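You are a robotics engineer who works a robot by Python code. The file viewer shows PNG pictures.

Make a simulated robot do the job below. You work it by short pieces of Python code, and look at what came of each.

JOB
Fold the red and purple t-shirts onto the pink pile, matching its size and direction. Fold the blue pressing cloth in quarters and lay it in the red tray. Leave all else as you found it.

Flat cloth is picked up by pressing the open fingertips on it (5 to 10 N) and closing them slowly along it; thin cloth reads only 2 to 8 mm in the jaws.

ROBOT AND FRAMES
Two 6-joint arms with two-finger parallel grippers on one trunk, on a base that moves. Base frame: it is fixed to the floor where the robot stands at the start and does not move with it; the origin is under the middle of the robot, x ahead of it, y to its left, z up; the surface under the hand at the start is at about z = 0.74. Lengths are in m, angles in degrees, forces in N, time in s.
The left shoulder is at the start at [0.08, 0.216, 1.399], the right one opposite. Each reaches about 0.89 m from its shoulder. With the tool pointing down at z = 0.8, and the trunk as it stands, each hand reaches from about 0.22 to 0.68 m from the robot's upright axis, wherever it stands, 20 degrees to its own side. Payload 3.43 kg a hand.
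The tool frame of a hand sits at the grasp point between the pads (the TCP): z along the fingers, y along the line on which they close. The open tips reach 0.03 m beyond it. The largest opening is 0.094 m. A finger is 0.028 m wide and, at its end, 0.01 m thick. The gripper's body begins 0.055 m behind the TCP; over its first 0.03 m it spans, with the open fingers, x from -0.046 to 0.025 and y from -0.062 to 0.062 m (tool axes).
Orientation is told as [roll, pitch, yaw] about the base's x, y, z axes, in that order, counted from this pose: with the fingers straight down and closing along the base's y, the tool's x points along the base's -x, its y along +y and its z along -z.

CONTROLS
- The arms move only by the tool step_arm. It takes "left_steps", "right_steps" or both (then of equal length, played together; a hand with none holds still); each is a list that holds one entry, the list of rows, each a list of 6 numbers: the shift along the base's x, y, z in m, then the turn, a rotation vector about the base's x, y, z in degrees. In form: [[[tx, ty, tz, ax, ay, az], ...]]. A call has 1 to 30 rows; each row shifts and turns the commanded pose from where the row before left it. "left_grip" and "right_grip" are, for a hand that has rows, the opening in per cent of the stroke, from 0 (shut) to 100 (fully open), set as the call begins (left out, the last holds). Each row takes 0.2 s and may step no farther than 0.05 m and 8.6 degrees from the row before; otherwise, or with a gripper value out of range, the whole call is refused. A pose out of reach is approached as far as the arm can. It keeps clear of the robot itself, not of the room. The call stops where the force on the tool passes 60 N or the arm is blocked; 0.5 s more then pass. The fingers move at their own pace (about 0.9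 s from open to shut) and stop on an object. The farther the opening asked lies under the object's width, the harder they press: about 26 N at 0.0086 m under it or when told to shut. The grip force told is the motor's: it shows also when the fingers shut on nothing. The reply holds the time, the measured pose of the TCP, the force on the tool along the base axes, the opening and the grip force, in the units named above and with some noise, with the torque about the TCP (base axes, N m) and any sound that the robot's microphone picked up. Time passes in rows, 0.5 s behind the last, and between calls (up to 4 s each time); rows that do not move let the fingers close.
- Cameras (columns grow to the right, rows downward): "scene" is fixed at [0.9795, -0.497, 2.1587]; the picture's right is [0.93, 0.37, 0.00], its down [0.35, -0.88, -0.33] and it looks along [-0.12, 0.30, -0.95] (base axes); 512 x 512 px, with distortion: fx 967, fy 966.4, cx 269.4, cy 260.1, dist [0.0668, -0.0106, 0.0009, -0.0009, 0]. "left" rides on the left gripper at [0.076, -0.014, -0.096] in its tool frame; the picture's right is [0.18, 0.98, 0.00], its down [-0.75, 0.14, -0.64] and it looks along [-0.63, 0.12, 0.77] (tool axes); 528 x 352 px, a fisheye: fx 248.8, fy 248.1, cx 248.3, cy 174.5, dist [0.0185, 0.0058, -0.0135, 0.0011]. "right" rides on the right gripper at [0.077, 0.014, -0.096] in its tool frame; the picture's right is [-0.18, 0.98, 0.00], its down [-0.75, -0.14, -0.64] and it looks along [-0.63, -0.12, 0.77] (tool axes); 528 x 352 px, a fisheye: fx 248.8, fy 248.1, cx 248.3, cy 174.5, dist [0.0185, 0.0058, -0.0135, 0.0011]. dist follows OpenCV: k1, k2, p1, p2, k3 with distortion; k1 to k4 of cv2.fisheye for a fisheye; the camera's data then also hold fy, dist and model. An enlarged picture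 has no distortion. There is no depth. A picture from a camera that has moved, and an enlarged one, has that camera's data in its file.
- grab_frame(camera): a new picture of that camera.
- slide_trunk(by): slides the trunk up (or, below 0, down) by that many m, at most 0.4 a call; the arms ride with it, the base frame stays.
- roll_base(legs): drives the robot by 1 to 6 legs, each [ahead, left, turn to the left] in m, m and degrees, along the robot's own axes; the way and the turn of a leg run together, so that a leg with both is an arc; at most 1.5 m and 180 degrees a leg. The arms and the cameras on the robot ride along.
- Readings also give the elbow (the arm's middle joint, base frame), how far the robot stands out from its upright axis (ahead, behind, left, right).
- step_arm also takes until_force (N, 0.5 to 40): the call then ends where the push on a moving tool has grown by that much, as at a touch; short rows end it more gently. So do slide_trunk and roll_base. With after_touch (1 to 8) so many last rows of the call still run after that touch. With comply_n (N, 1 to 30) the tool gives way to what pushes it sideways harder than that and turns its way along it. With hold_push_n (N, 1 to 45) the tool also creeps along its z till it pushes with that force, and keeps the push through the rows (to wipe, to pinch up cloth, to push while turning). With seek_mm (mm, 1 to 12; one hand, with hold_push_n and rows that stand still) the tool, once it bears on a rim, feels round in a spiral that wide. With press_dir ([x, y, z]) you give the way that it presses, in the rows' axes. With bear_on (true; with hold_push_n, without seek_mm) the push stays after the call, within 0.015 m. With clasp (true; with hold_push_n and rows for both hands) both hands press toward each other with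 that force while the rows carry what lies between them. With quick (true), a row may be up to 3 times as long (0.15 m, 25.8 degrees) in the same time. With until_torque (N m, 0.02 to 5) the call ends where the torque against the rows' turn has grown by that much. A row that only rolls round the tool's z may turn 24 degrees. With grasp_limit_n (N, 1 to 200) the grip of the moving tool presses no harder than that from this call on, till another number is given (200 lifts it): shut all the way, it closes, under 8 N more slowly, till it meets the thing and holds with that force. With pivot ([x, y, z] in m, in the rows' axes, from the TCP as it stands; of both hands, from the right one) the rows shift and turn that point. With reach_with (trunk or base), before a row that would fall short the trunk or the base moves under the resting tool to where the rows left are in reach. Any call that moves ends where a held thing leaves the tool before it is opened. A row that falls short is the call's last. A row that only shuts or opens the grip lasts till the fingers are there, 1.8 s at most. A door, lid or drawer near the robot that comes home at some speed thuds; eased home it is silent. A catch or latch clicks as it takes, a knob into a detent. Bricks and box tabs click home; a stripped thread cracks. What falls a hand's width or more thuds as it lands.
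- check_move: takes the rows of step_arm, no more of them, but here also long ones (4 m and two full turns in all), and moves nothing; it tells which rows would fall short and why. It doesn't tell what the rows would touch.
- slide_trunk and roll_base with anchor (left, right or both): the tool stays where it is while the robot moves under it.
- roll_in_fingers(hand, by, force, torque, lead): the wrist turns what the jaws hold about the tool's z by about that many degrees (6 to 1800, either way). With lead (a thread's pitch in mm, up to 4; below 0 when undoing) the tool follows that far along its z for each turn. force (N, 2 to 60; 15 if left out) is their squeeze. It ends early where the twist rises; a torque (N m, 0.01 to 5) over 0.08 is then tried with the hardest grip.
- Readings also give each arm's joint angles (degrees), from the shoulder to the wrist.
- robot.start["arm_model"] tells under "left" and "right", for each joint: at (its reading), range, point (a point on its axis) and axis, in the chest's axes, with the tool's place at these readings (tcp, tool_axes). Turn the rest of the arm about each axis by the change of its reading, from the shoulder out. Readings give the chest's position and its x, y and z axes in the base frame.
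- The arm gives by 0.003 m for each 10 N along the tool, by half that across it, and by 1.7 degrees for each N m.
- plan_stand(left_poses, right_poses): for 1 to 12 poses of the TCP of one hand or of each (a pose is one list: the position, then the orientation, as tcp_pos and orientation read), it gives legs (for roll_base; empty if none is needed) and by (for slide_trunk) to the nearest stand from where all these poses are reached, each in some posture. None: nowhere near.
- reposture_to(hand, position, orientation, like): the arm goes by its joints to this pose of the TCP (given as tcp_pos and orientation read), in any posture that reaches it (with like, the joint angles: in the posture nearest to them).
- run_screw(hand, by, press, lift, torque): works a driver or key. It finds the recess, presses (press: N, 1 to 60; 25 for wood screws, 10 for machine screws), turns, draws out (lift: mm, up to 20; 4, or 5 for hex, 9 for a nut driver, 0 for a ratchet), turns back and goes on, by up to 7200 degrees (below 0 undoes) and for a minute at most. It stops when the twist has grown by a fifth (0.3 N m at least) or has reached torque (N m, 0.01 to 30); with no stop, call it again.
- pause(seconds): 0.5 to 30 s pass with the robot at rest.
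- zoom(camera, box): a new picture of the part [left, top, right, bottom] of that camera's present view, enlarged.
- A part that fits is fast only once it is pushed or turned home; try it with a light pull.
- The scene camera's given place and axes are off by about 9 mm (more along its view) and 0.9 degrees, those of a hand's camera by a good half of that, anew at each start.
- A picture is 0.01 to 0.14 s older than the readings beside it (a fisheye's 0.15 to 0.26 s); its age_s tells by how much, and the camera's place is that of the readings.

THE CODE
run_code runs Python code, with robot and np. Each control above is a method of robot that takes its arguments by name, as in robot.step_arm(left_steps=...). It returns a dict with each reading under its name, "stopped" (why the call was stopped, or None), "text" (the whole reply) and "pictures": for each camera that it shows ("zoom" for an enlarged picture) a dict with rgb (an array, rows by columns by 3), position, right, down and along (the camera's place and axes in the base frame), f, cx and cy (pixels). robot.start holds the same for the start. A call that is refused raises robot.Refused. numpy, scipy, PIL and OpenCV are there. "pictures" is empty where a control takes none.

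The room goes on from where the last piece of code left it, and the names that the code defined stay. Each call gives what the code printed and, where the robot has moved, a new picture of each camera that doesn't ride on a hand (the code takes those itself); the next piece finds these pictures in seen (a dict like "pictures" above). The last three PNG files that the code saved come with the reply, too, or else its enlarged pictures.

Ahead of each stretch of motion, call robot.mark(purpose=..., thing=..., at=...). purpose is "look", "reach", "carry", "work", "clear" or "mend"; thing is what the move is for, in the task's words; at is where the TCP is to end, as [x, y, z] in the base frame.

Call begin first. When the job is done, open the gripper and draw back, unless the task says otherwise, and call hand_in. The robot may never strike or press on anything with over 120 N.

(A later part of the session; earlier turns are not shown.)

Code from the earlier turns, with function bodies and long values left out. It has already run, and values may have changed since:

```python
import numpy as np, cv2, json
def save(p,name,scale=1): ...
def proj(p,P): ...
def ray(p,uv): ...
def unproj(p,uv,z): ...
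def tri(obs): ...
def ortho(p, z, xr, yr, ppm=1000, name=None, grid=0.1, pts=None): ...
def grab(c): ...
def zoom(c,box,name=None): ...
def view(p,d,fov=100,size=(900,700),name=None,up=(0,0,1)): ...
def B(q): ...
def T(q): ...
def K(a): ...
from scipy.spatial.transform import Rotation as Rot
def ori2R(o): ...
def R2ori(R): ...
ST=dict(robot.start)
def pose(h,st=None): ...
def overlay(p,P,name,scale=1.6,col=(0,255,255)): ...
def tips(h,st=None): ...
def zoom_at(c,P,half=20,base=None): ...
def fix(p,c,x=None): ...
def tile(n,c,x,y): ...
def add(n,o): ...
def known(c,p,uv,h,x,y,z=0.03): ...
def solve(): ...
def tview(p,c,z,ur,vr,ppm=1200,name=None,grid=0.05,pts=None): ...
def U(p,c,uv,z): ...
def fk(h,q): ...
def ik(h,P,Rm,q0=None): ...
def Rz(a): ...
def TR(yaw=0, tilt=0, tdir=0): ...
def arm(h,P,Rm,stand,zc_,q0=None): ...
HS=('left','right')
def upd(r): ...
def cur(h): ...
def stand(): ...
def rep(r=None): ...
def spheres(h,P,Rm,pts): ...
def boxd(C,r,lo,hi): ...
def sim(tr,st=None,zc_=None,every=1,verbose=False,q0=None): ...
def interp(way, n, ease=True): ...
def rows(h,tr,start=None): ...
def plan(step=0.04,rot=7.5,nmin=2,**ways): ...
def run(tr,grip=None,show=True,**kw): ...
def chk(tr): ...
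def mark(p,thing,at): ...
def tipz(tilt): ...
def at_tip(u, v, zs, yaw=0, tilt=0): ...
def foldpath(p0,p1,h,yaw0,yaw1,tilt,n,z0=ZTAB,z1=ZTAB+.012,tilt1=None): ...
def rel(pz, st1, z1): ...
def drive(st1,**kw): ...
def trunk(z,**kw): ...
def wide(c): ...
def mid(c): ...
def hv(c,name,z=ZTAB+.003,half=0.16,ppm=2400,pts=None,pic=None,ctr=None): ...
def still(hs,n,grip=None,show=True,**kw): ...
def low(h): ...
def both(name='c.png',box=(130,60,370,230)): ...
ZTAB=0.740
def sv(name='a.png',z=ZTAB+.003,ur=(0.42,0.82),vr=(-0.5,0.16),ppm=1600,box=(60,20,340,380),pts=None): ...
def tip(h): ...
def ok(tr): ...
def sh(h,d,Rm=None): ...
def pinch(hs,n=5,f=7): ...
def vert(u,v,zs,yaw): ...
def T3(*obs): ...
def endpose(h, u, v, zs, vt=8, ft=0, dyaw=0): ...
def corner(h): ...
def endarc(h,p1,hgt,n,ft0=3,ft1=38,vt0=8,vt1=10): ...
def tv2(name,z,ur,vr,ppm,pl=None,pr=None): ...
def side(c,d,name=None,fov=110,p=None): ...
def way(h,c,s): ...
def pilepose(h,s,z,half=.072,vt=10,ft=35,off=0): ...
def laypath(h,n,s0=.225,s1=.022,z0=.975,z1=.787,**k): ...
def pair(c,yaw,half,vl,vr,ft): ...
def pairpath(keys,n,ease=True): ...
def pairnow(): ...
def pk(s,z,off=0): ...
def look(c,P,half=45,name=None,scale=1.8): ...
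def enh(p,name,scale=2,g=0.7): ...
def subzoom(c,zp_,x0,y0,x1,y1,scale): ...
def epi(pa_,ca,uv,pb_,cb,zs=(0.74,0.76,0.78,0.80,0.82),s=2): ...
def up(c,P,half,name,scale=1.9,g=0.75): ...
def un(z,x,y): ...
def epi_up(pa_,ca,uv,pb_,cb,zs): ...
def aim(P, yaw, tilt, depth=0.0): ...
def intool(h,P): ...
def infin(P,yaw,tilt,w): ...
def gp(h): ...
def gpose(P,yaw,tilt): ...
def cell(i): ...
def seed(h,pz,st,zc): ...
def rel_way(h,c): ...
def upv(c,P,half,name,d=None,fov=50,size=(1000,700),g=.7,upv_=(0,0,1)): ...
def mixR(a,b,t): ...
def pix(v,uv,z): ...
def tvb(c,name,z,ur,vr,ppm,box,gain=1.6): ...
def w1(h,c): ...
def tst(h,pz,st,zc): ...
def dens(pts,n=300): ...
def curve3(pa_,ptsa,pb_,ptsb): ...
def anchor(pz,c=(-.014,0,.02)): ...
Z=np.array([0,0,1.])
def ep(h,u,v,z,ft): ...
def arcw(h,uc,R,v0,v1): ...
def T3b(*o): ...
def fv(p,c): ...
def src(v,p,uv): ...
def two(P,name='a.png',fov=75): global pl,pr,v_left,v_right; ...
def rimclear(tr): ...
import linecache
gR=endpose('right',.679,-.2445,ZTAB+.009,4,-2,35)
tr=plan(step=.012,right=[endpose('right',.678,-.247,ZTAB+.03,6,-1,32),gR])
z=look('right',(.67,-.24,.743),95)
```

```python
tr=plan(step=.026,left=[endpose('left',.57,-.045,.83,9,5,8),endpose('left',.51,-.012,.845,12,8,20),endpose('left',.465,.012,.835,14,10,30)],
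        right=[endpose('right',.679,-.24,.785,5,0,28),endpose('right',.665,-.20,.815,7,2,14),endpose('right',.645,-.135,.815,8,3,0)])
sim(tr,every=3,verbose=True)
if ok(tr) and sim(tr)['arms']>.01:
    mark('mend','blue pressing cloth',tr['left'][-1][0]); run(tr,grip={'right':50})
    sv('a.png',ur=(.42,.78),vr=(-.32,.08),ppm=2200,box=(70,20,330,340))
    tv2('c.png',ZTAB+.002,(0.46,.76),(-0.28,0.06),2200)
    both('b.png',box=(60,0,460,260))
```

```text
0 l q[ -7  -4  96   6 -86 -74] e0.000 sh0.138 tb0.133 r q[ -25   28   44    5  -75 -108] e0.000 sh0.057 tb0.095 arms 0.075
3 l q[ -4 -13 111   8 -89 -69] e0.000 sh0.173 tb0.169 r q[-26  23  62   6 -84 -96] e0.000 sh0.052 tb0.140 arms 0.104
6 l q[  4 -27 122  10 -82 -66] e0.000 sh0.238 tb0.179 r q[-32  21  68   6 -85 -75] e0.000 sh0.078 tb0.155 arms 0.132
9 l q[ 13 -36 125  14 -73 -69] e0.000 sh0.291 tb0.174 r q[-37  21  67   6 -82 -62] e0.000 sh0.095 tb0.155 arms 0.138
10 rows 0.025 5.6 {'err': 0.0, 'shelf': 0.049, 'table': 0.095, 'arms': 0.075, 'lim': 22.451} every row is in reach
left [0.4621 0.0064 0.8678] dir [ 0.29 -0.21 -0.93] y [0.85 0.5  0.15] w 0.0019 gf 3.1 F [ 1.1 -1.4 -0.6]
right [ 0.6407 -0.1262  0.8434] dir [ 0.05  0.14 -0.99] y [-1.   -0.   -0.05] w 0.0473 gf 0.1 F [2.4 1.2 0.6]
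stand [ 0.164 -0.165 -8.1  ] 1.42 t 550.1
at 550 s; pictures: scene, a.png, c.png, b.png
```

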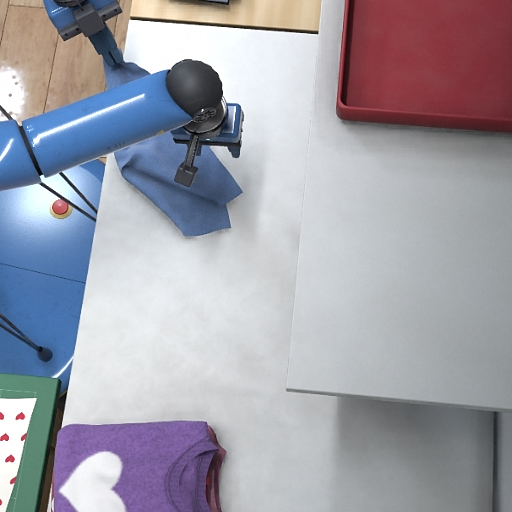

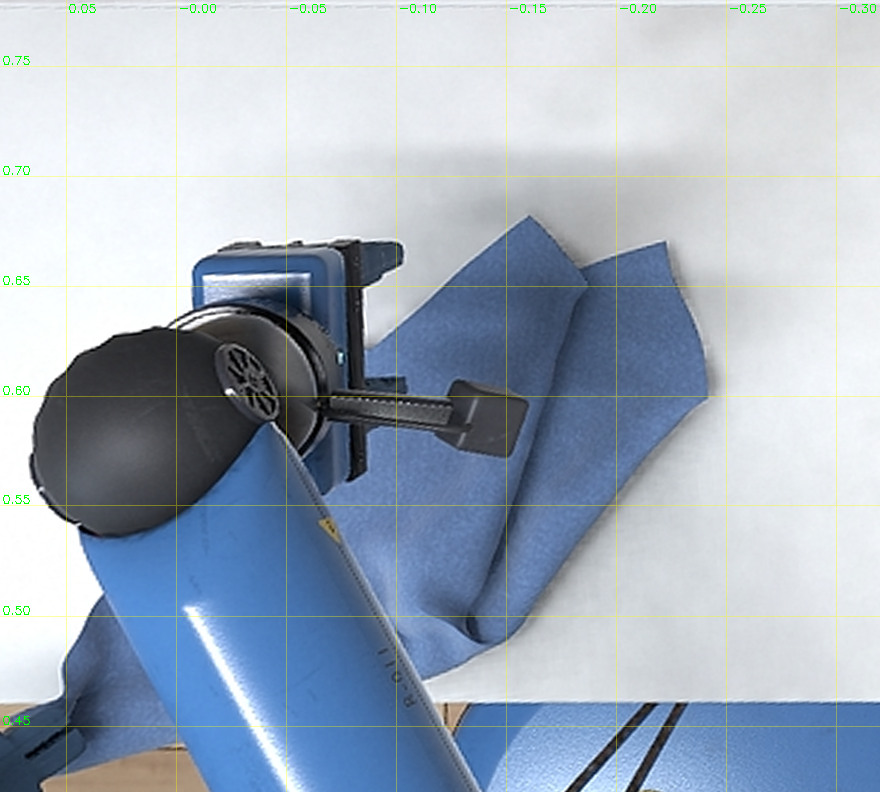

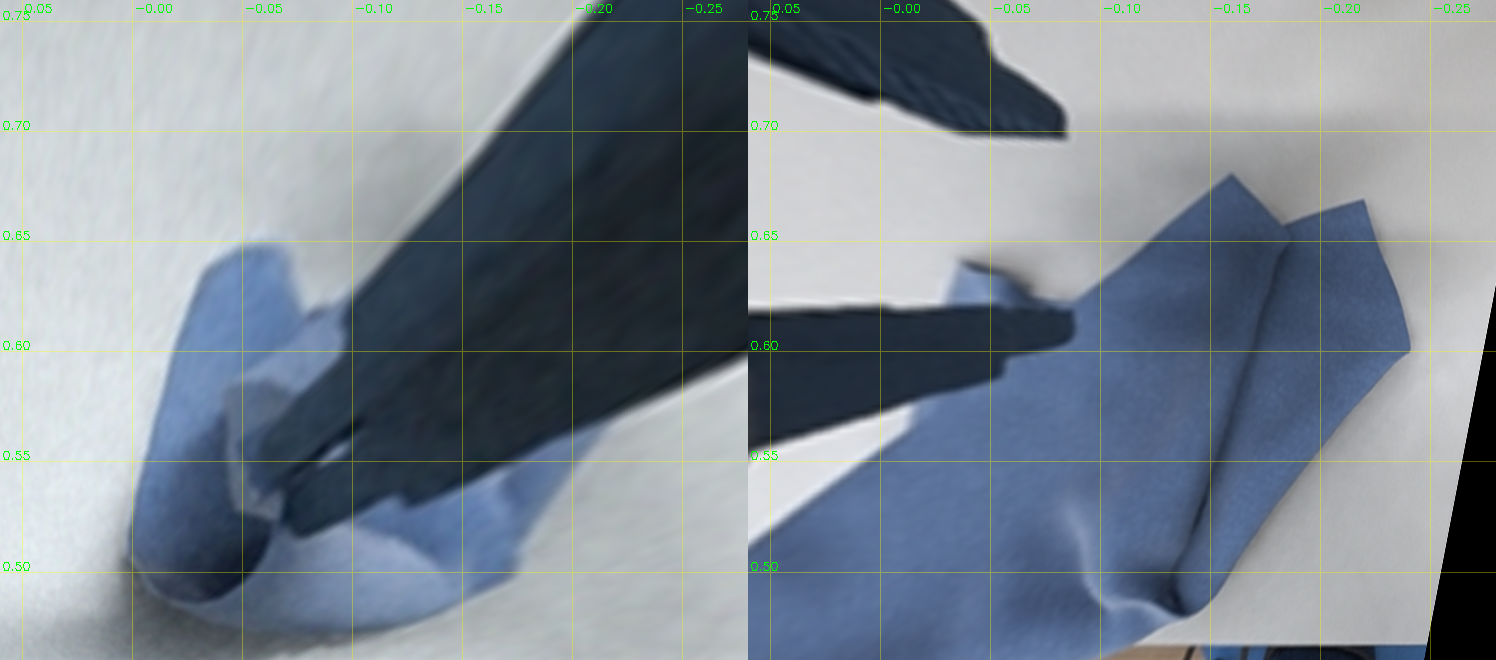

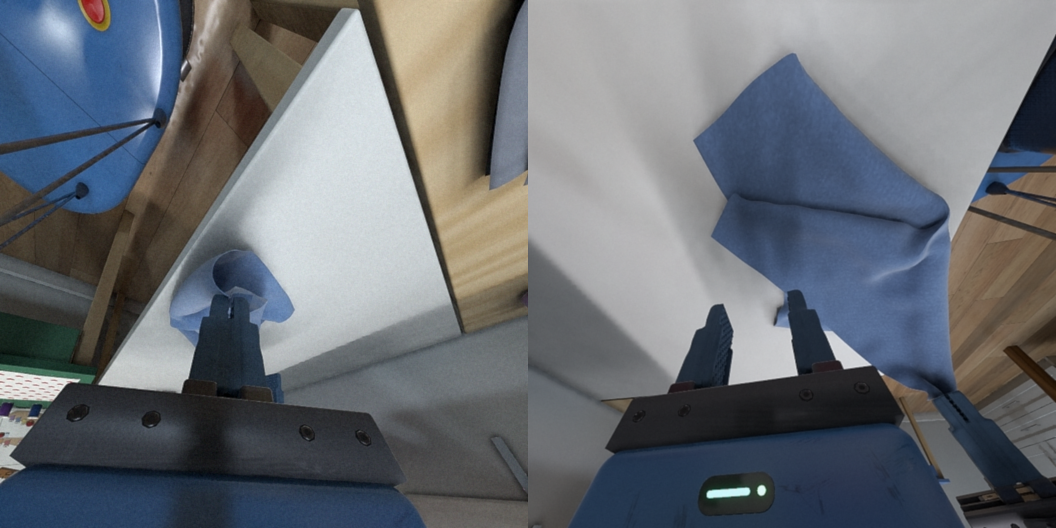

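```python
def tiltp(g,axis,deg):
    P,Rm=g; tipc=P+Rm@np.array([0,0,.03]); R2=Rot.from_rotvec(np.array(axis,float)/np.linalg.norm(axis)*np.radians(deg)).as_matrix()@Rm
    return tipc-R2@np.array([0,0,.03]),R2
def fingerz(g,w):
    P,Rm=g; return [(P+Rm@np.array([0,s*(w/2+.005),.03])).round(4) for s in (1,-1)]
def lever(h,M0,F0):
    M=Rz(-16.2)@(np.array(ST[h+'_moment'])-M0); F=Rz(-16.2)@(np.array(ST[h+'_ft_force'])-F0); return M.round(3),F.round(1)
print(B((1,0,0)))
e1=np.array([-.63,.777,0]); e2=np.array([-.777,-.63,0])
gR=tiltp(endpose('right',.6462,-.1543,ZTAB+.009,0,0,-51),e2,.6); print(fingerz(gR,.047))
gR2=tiltp(endpose('right',.6462,-.1543,ZTAB+.009,0,0,-51),e2,-.6); print(fingerz(gR2,.047))
```

```text
[0.96029369 0.27899111 0.        ]
[array([ 0.6388, -0.1237,  0.7487]), array([ 0.6746, -0.168 ,  0.7493])]
[array([ 0.6388, -0.1237,  0.7493]), array([ 0.6746, -0.168 ,  0.7487])]
at 550 s; pictures: none, as the robot has not moved
```

```python
gR=gR2
tr=plan(step=.02,right=[endpose('right',.646,-.152,ZTAB+.035,2,1,-42),gR])
if ok(tr) and sim(tr)['arms']>.01:
    run(tr,show=False); M0=np.array(ST['right_moment']); F0=np.array(ST['right_ft_force'])
    still(['right'],5,hold_push_n=8,press_dir=[0,0,-1],show=False); print(low('right'),lever('right',M0,F0),fingerz(cur('right'),.047))
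    save(zoom('right',[130,50,370,230]),'a.png',1.5)
```

```text
9 rows 0.014 7.2 {'err': 0.0, 'shelf': 0.085, 'table': 0.091, 'arms': 0.136, 'lim': 22.316} every row is in reach
0.7412918197330666 (array([0.088, 0.412, 0.12 ]), array([-0.2, -2.1,  9.1])) [array([ 0.6394, -0.1233,  0.7422]), array([ 0.6754, -0.1675,  0.7412])]
at 554 s; pictures: scene, a.png
```

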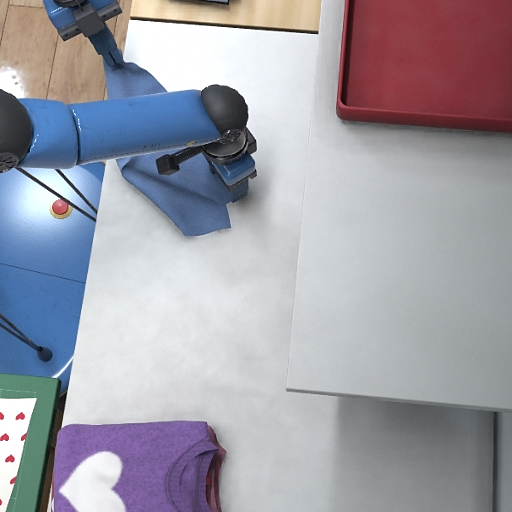

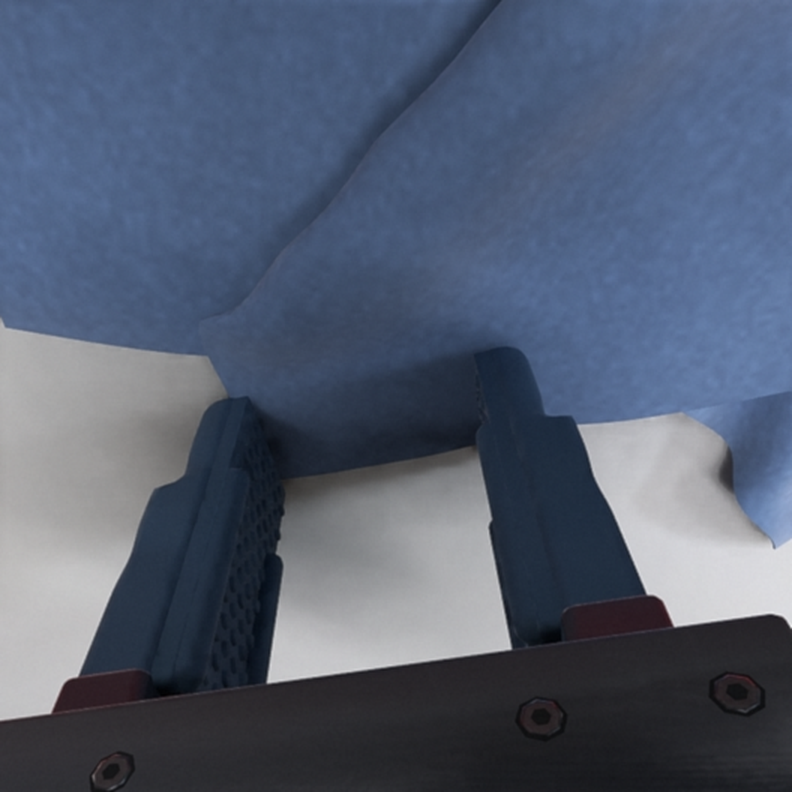

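```python
still(['right'],5,grip=0,hold_push_n=8,press_dir=[0,0,-1]); save(zoom('right',[130,50,370,230]),'a.png',1.5)
```

```text
left [0.4623 0.0066 0.8675] dir [ 0.29 -0.21 -0.93] y [0.85 0.5  0.15] w 0.0019 gf 3.0 F [ 0.6 -1.4 -0.4]
right [ 0.6587 -0.1456  0.7717] dir [-0.01  0.01 -1.  ] y [-0.63  0.77  0.02] w 0.0023 gf 7.1 F [0.2 1.1 8.5]
stand [ 0.164 -0.165 -8.1  ] 1.42 t 559.5
at 560 s; pictures: scene, a.png
```

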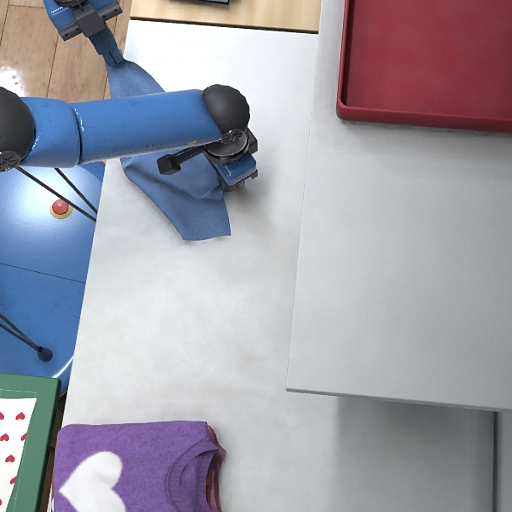

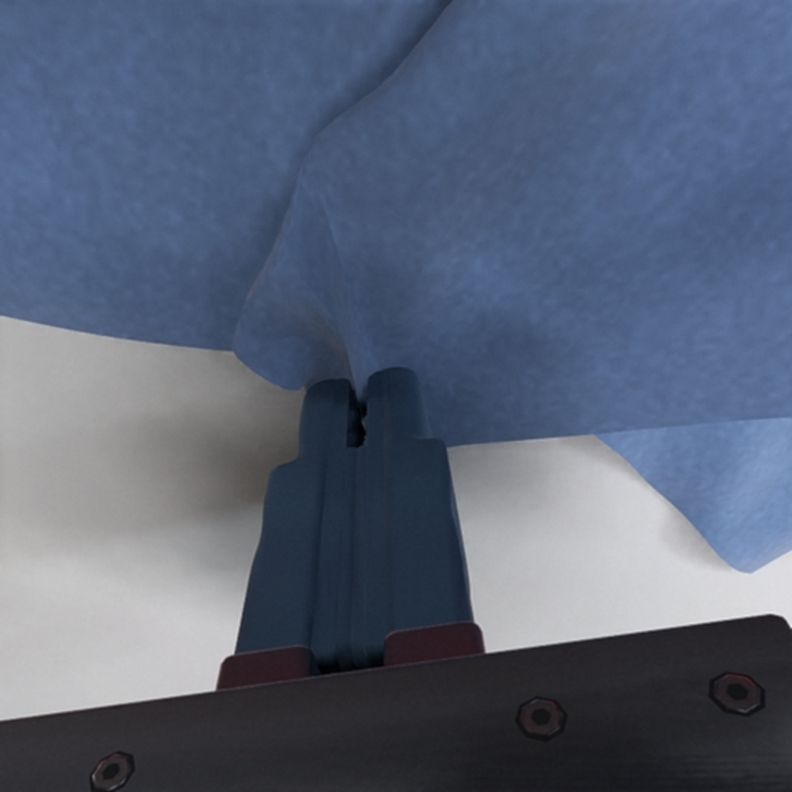

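```python
def tippose(h,u,v,z,vt,ft,dyaw):
    P,Rm=endpose(h,u,v,z,vt,ft,dyaw); return np.array([u,v,z])-Rm@np.array([0,0,.03]),Rm
def tipc(h):
    P,Rm=cur(h); return P+Rm@np.array([0,0,.03])
from scipy.interpolate import PchipInterpolator
def edgepath(keys,n,ease=True):
    # keys: u,v,z,yaw,half,dz(left-right), vl,fl,dl, vr,fr,dr  (fingertip centres)
    K=np.array(keys,float); d=np.linalg.norm(np.diff(K[:,:3],axis=0),axis=1)+np.abs(np.diff(K[:,3]))*.002+1e-3; s=np.r_[0,np.cumsum(d)]; s/=s[-1]
    t=np.arange(1,n+1)/n
    if ease: t=np.clip(.5*t+.5*(3*t*t-2*t**3),0,1)
    out={h:[] for h in HS}
    for q in PchipInterpolator(s,K)(t):
        d=Rz(q[3])@np.array([0,q[4],0])+np.array([0,0,q[5]/2])
        out['left'].append(tippose('left',*(q[:3]+d),*q[6:9])); out['right'].append(tippose('right',*(q[:3]-d),*q[9:12]))
    return out
def edgenow():
    a,b=tipc('left'),tipc('right'); d=a-b
    return list((a+b)/2)+[np.degrees(np.arctan2(d[1],d[0]))-90,np.linalg.norm(d[:2])/2,d[2]]
k0=edgenow(); print(np.round(k0,3),np.linalg.norm(tipc('left')-tipc('right')))
VB=-.2
keys=[k0+[14,10,30,0,0,-51],[.57,-.095,.87,40,.122,.06,13,14,23,0,8,-54],[.62,-.15,.98,18,.126,.02,12,28,10,0,25,-60],[.68,VB,1.075,0,.127,0,12,42,0,0,42,-62]]
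tr=edgepath(keys,16); sim(tr,every=3,verbose=True)
if ok(tr):
    mark('mend','blue pressing cloth',tr['left'][-1][0]); run(tr)
    two((.68,VB,.92),fov=95)
    save(zoom('scene',[110,20,370,300]),'b.png',1.6)
```

```text
[ 0.565 -0.072  0.791 52.173  0.119  0.098] 0.2565242010240625
0 l q[ 13 -36 126  14 -74 -69] e0.000 sh0.286 tb0.183 r q[-37  29  44  -1 -72 -10] e0.000 sh0.087 tb0.099 arms 0.146
3 l q[ 12 -35 133  13 -80 -72] e0.000 sh0.265 tb0.218 r q[-35  17  75  -3 -86 -10] e0.000 sh0.105 tb0.163 arms 0.148
6 l q[  8 -31 139  12 -85 -73] e0.000 sh0.232 tb0.257 r q[-32   9  98  -6 -93 -11] e0.000 sh0.109 tb0.232 arms 0.147
9 l q[  2 -22 141   9 -88 -75] e0.000 sh0.175 tb0.295 r q[-27   5 114  -8 -95 -14] e0.000 sh0.117 tb0.283 arms 0.143
12 l q[ -3 -12 140   5 -90 -78] e0.000 sh0.119 tb0.332 r q[-23   4 124  -8 -94 -17] e0.000 sh0.098 tb0.279 arms 0.143
15 l q[ -6  -5 138   3 -90 -80] e0.000 sh0.087 tb0.313 r q[-19   3 129  -8 -91 -20] e0.000 sh0.093 tb0.278 arms 0.145
16 rows 0.03 4.0 {'err': 0.0, 'shelf': 0.087, 'table': 0.099, 'arms': 0.143, 'lim': 6.039} every row is in reach
left [ 0.6621 -0.0683  1.0975] dir [ 0.65 -0.21 -0.73] y [ 0.75 -0.    0.67] w 0.0019 gf 2.9 F [-1.4 -2.8 -1.3]
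right [ 0.6584 -0.3273  1.0945] dir [ 0.67 -0.   -0.74] y [-0.35  0.88 -0.32] w 0.0023 gf 7.3 F [2.3 4.3 0.8]
stand [ 0.165 -0.165 -8.1  ] 1.42 t 563.2
at 565 s; pictures: scene, a.png, b.png
```

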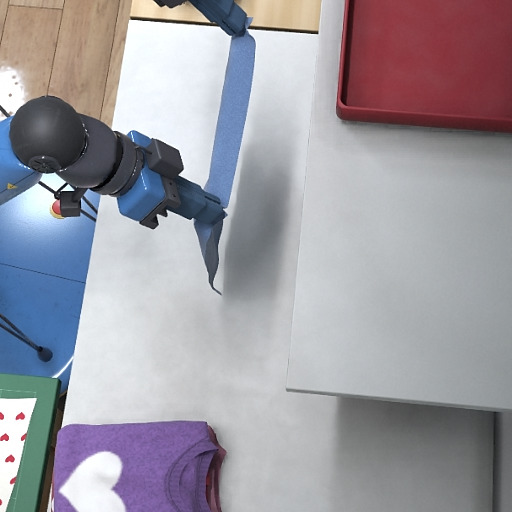

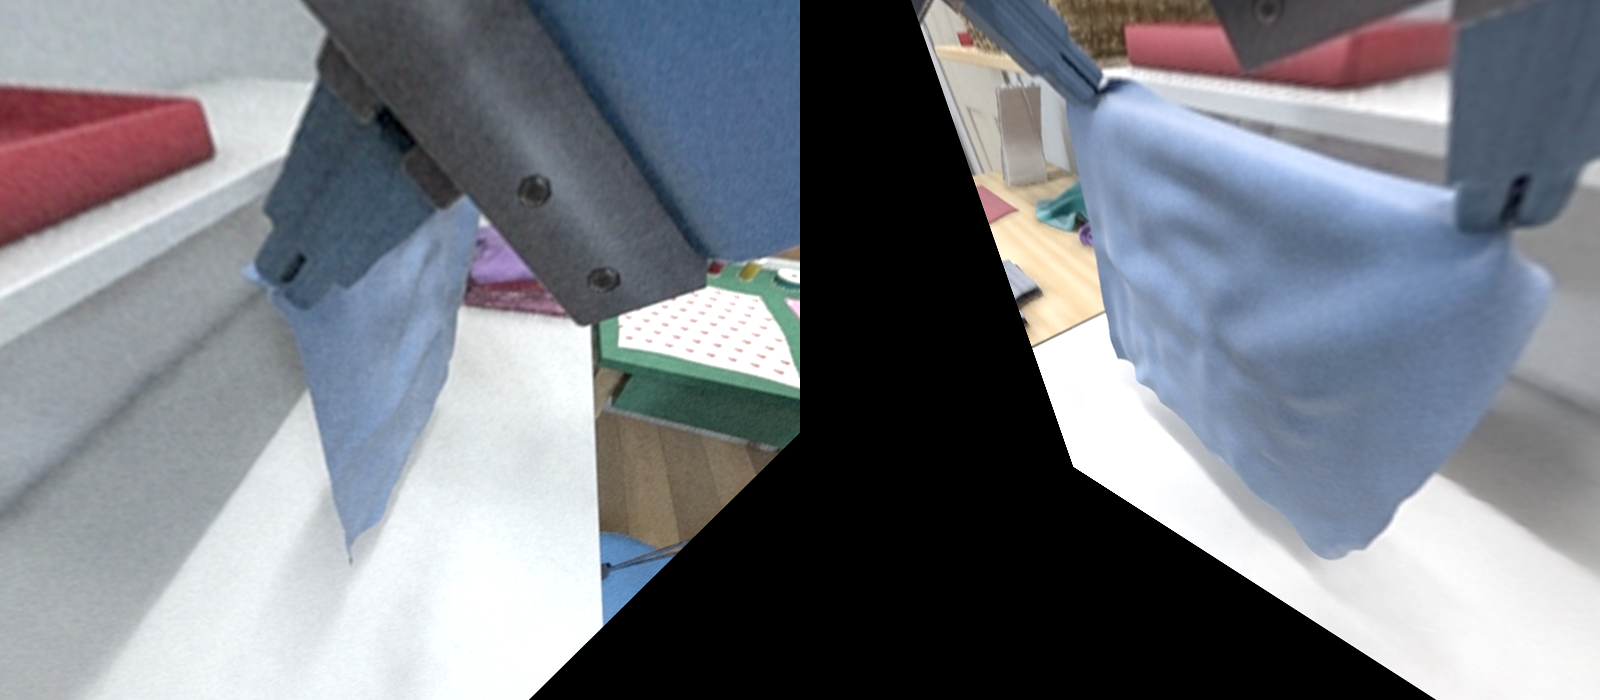

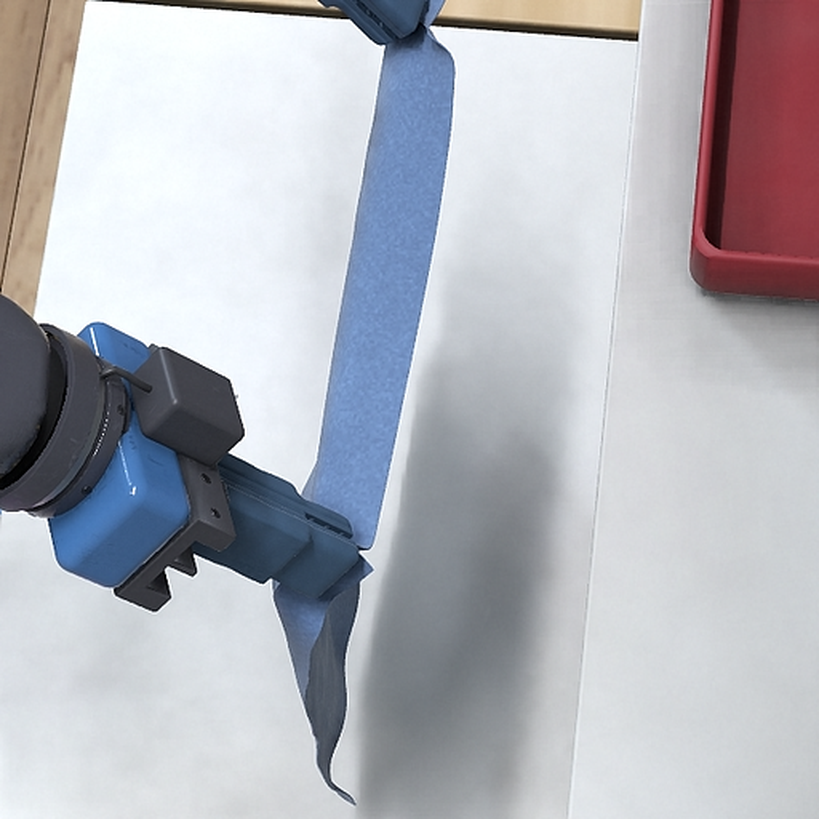

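```python
k0=edgenow()
keys=[k0+[12,42,0,0,42,-62],[.725,VB,1.055,0,.128,0,12,42,0,0,42,-62],[.742,VB,1.022,0,.128,0,12,41,0,0,41,-62]]
t1=edgepath(keys,5)
keys=[keys[-1],[.70,VB,.992,0,.128,0,12,35,0,0,35,-60],[.60,VB,.92,0,.128,0,11,22,0,1,22,-52],[.505,VB,.835,0,.128,0,10,10,0,2,10,-45],[.452,VB,.765,0,.128,0,9,3,0,3,3,-40]]
t2=edgepath(keys,17)
tr={h:t1[h]+t2[h] for h in HS}
if ok(tr):
    mark('mend','blue pressing cloth',tr['left'][-1][0]); run(tr)
    sv('a.png',ur=(.42,.78),vr=(-.40,.0),ppm=2400,box=(60,40,330,370))
    tv2('c.png',ZTAB+.002,(0.44,.76),(-0.40,0.0),1800)
```

```text
22 rows 0.027 3.3 {'err': 0.0, 'shelf': 0.019, 'table': 0.105, 'arms': 0.145, 'lim': 11.076} every row is in reach
left [ 0.451  -0.0666  0.7946] dir [ 0.06 -0.16 -0.99] y [1.   0.   0.06] w 0.0019 gf 3.1 F [ 1.  -4.6 -0.5]
right [ 0.4506 -0.3286  0.7958] dir [ 0.09  0.04 -1.  ] y [-0.76  0.65 -0.04] w 0.0023 gf 7.8 F [0.8 5.1 0.3]
stand [ 0.165 -0.165 -8.1  ] 1.42 t 569.9
at 570 s; pictures: scene, a.png, c.png
```

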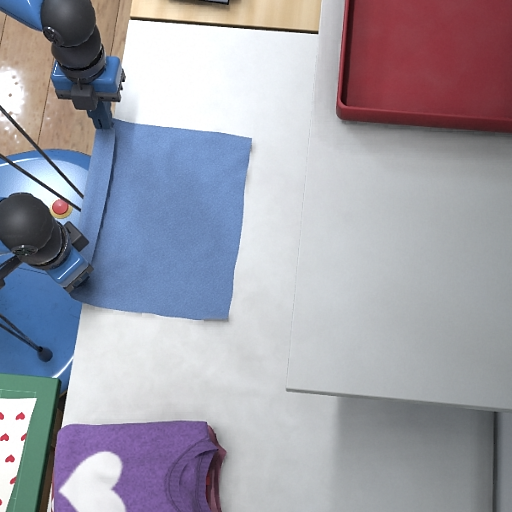

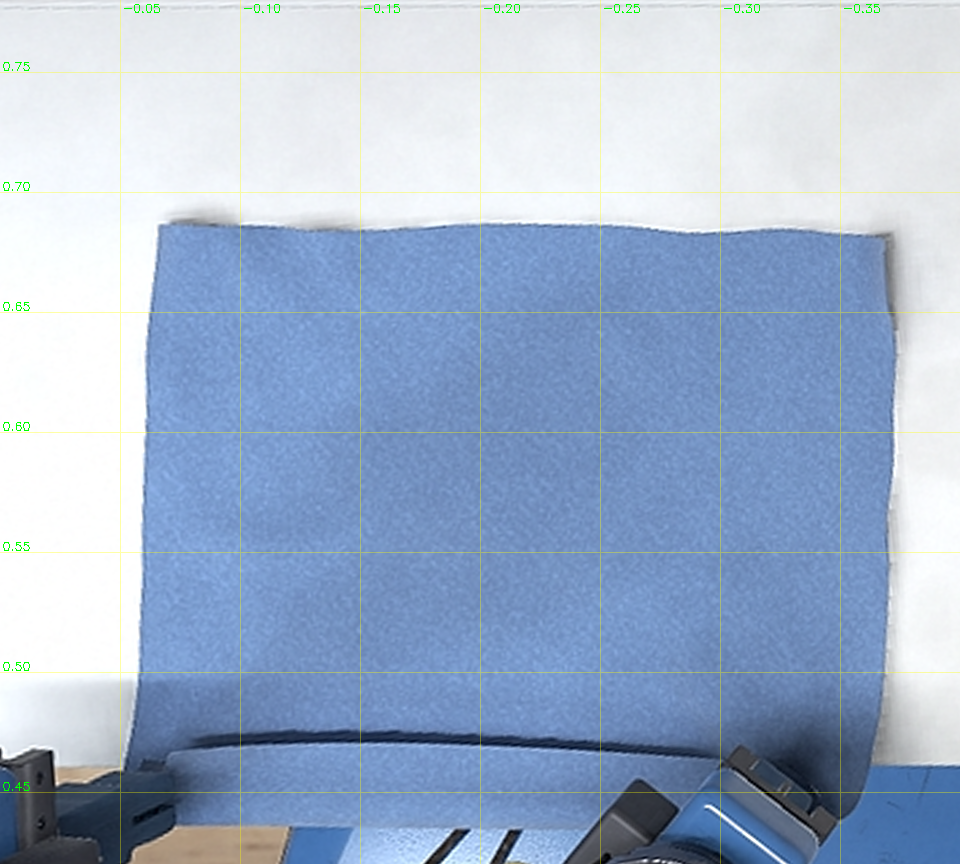

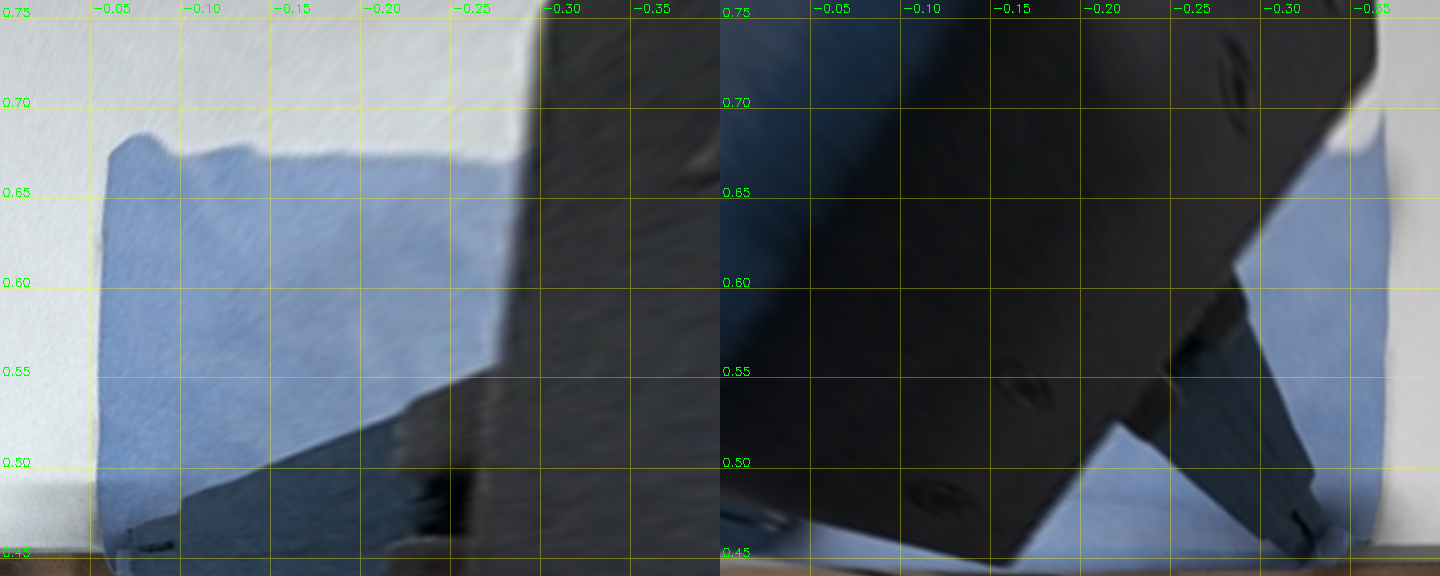

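```python
k0=edgenow()
keys=[k0+[9,3,0,3,3,-40],[.468,-.202,.80,0,.1275,0,9,3,0,3,3,-50],[.503,-.204,.836,0,.1275,0,9,3,0,2,3,-62],[.545,-.206,.848,.3,.1275,0,9,3,0,1,3,-72],[.59,-.207,.826,.3,.1275,0,8,2,0,0,2,-80],[.625,-.208,.79,.3,.1275,0,8,1,0,0,1,-85],[.642,-.208,.765,.3,.1275,0,8,0,0,0,0,-86]]
tr=edgepath(keys,18)
if ok(tr):
    mark('work','blue pressing cloth',tr['left'][-1][0]); run(tr)
    sv('a.png',ur=(.46,.76),vr=(-.40,-.02),ppm=2600,box=(80,60,310,350))
    tv2('c.png',ZTAB+.002,(0.48,.74),(-0.41,-0.02),1900)
    both('b.png',box=(60,20,460,260))
```

```text
18 rows 0.019 4.3 {'err': 0.0, 'shelf': 0.093, 'table': 0.105, 'arms': 0.132, 'lim': 17.518} every row is in reach
left [ 0.6405 -0.0752  0.7932] dir [-0.   -0.14 -0.99] y [ 1. -0. -0.] w 0.0019 gf 3.2 F [-0.1  0.4 -0.1]
right [ 0.6416 -0.336   0.794 ] dir [-0. -0. -1.] y [-0.08  1.   -0.  ] w 0.0023 gf 7.2 F [-0.5 -0.8  1.4]
stand [ 0.165 -0.165 -8.1  ] 1.42 t 574.0
at 574 s; pictures: scene, a.png, c.png, b.png
```

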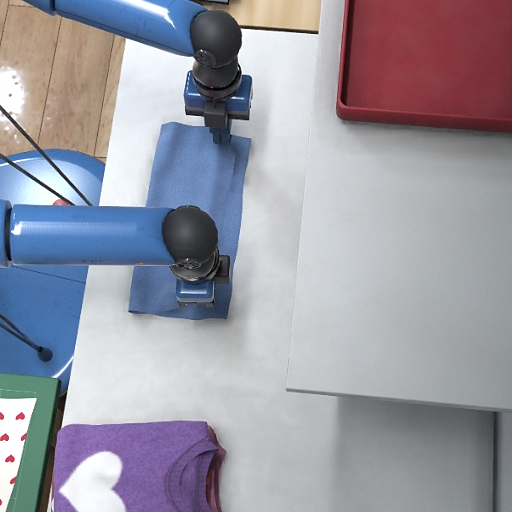

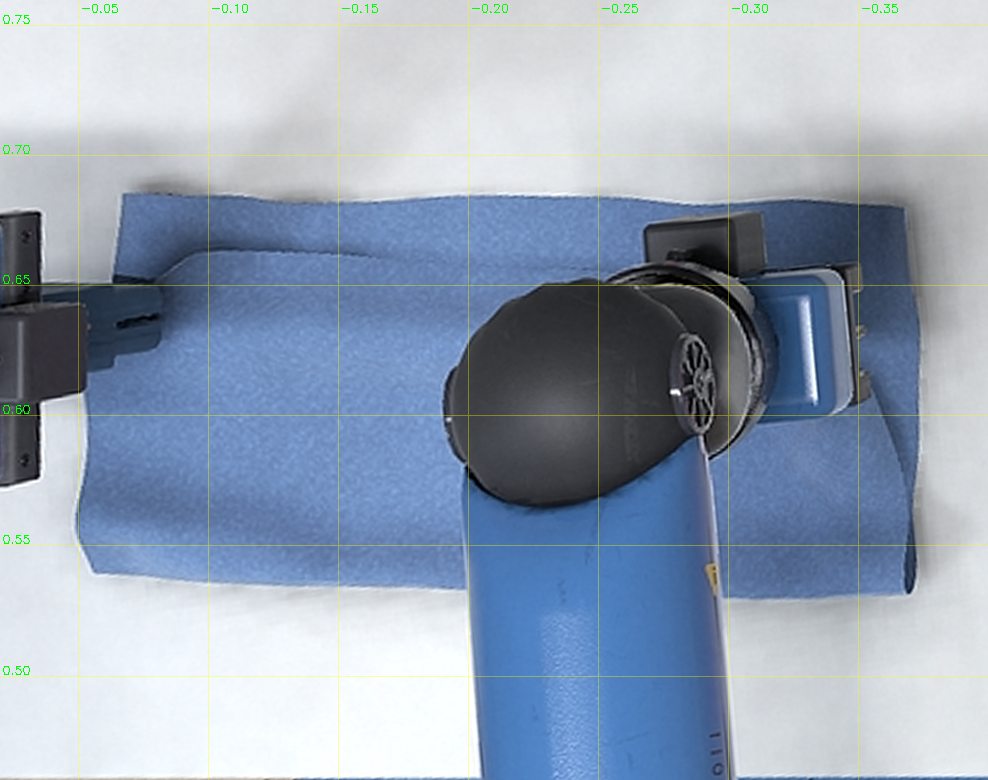

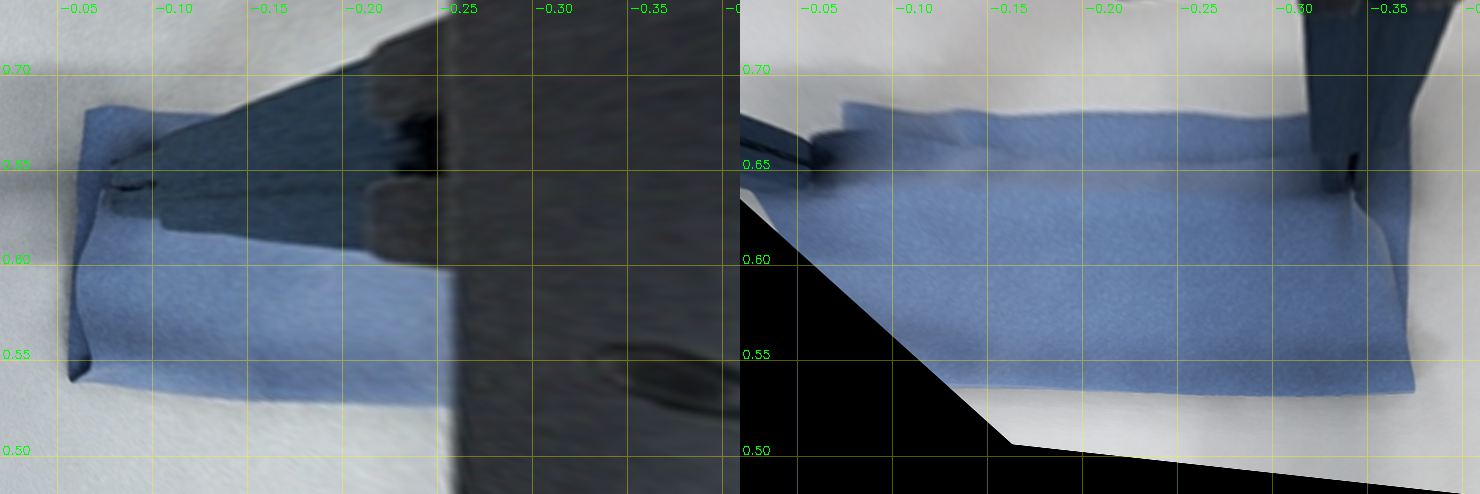

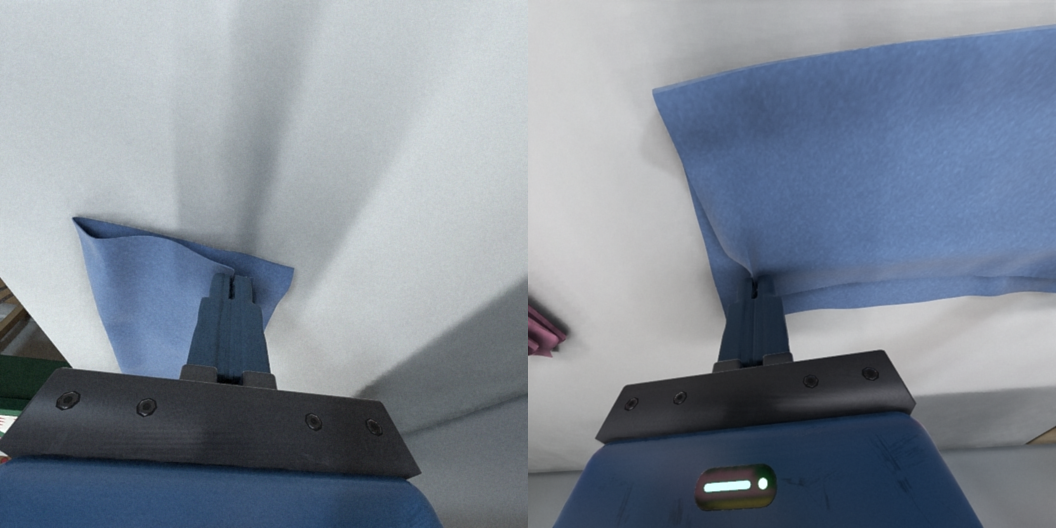

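```python
k0=edgenow()
tr=edgepath([k0+[8,0,0,0,0,-86],[.648,-.209,.756,.3,.1275,0,8,0,0,0,0,-87],[.651,-.2095,.749,.3,.1275,0,8,0,0,0,0,-88]],3)
if ok(tr):
    run(tr,show=False)
    mark('clear','blue pressing cloth',cur('left')[0]+Z*.04)
    t0={h:[sh(h,Z*0),sh(h,Z*.001),sh(h,Z*.004),sh(h,Z*.012),sh(h,Z*.025)] for h in HS}
    run(t0,grip=60,show=False)
    hov=pair((.611,-.216,ZTAB+.045),-91.5,.073,8,16,0)
    cL,cR=cur('left'),cur('right')
    tr=plan(step=.03,rot=8,left=[(np.array([.675,-.14,.825]),mixR(cL[1],hov['left'][1],.45)),hov['left']],right=[(np.array([.575,-.29,.825]),mixR(cR[1],hov['right'][1],.55)),hov['right']])
    s=sim(tr,every=3,verbose=True)
    if ok(tr) and sim(tr)['arms']>.008:
        mark('reach','blue pressing cloth',hov['left'][0]); run(tr)
    sv('a.png',ur=(.46,.76),vr=(-.40,-.02),ppm=2600,box=(80,60,310,350))
    tv2('c.png',ZTAB+.002,(0.48,.74),(-0.41,-0.02),1900)
    both('b.png',box=(40,0,480,280))
```

```text
3 rows 0.007 0.9 {'err': 0.0, 'shelf': 0.091, 'table': 0.089, 'arms': 0.132, 'lim': 32.629} every row is in reach
0 l q[ -6   6  81   8 -86 -80] e0.000 sh0.079 tb0.117 r q[-15  13  72   0 -84   5] e0.000 sh0.091 tb0.118 arms 0.126
3 l q[ -8  11  77   8 -88 -94] e0.000 sh0.055 tb0.129 r q[-18   6  83   0 -85   9] e0.000 sh0.129 tb0.128 arms 0.096
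6 l q[ -13   16   71    7  -90 -111] e0.000 sh0.036 tb0.135 r q[-23   0  92  -2 -84  15] e0.000 sh0.174 tb0.135 arms 0.070
9 l q[ -17   20   65    6  -90 -129] e0.000 sh0.030 tb0.135 r q[-30  -4  95  -4 -81  23] e0.000 sh0.208 tb0.134 arms 0.052
12 l q[ -21   24   58    5  -88 -144] e0.000 sh0.029 tb0.131 r q[-38  -5  95  -8 -78  32] e0.000 sh0.226 tb0.129 arms 0.027
14 l q[ -23   26   54    4  -87 -151] e0.000 sh0.030 tb0.127 r q[-41  -5  94  -9 -76  36] e0.000 sh0.233 tb0.125 arms 0.016
15 rows 0.014 7.6 {'err': 0.0, 'shelf': 0.028, 'table': 0.117, 'arms': 0.016, 'lim': 20.845} every row is in reach
left [ 0.6756 -0.2179  0.8164] dir [-0.14  0.01 -0.99] y [-0.03 -1.   -0.  ] w 0.0561 gf 0.1 F [-0.  -0.5  0.3]
right [ 0.5431 -0.214   0.8183] dir [ 0.27 -0.01 -0.96] y [ 0.03  1.   -0.  ] w 0.0561 gf 0.1 F [ 1.  -0.9  1. ]
stand [ 0.165 -0.165 -8.1  ] 1.42 t 580.8
at 581 s; pictures: scene, a.png, c.png, b.png
```

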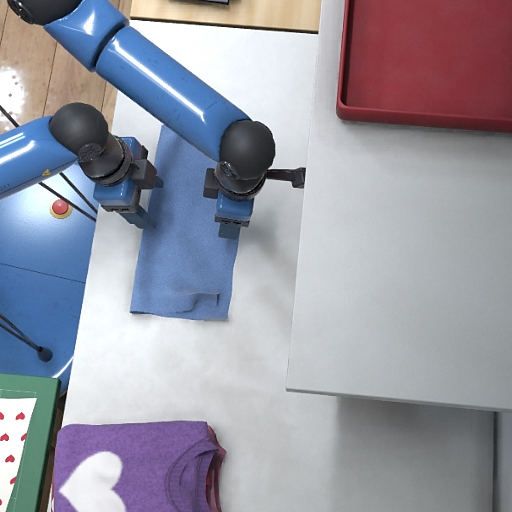

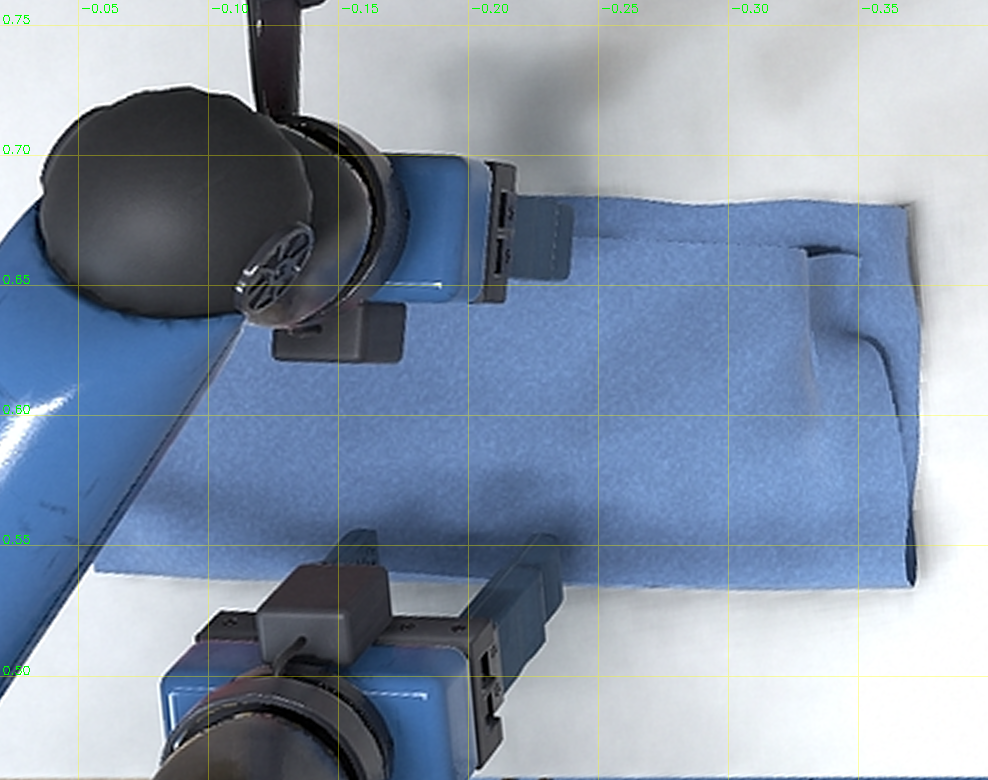

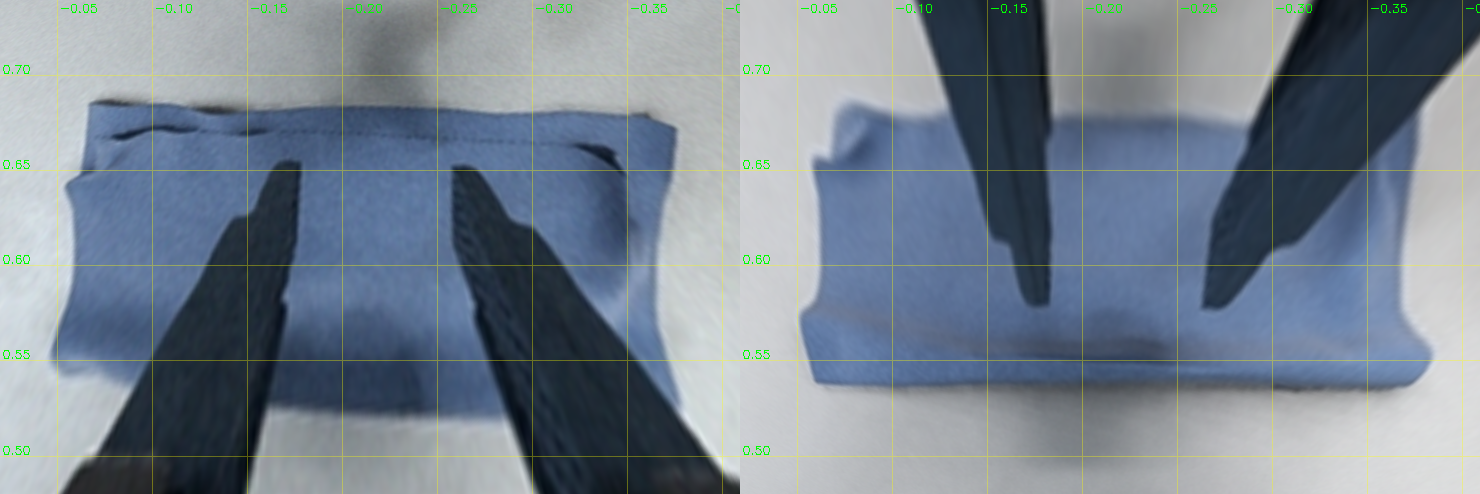

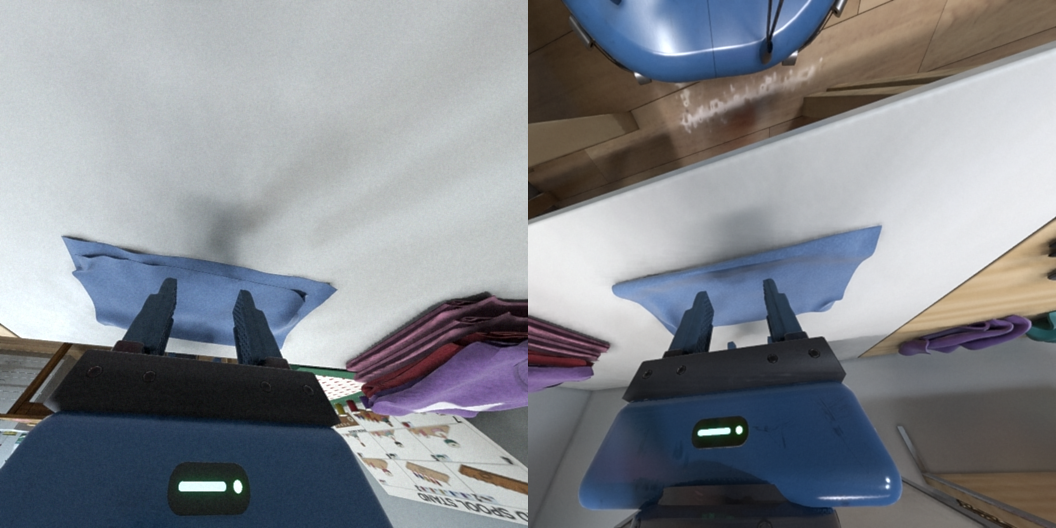

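```python
g=pair((.6135,-.216,ZTAB+.009),-91.7,.0715,8,16,0)
tr=plan(step=.014,left=[g['left']],right=[g['right']])
if ok(tr):
    run(tr,show=False)
    r=still(HS,6,hold_push_n=8,press_dir=[0,0,-1]); print([round(low(h),4) for h in HS],corner('left'),corner('right'))
    both('a.png',box=(110,50,390,230))
    still(HS,5,grip=0,hold_push_n=8,press_dir=[0,0,-1]); both('b.png',box=(150,70,350,210))
    sv('c.png',ur=(.46,.76),vr=(-.40,-.02),ppm=2400,box=(80,60,310,350))
```

```text
4 rows 0.011 0.1 {'err': 0.0, 'shelf': 0.032, 'table': 0.089, 'arms': 0.016, 'lim': 19.959} every row is in reach
left [ 0.6761 -0.2181  0.7719] dir [-0.14 -0.   -0.99] y [-0.03 -1.    0.01] w 0.0559 gf 0.1 F [-0.6  1.4  8.6]
right [ 0.5468 -0.213   0.774 ] dir [ 0.28 -0.01 -0.96] y [0.03 1.   0.  ] w 0.0561 gf 0.1 F [-1.1  0.6  7.4]
stand [ 0.163 -0.165 -8.1  ] 1.42 t 583.6
[np.float64(0.7402), np.float64(0.7414)] [ 0.68523119 -0.2185138   0.74029753] [ 0.54230516 -0.21288829  0.74140897]
left [ 0.6761 -0.2189  0.772 ] dir [-0.14 -0.   -0.99] y [-0.03 -1.    0.01] w 0.0036 gf 9.2 F [-0.8  1.4  8.6]
right [ 0.5469 -0.2125  0.774 ] dir [ 0.29 -0.01 -0.96] y [0.03 1.   0.  ] w 0.0032 gf 11.9 F [ 1.5 -0.1  7.2]
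stand [ 0.163 -0.164 -8.1  ] 1.42 t 589.8
at 590 s; pictures: scene, a.png, b.png, c.png
```

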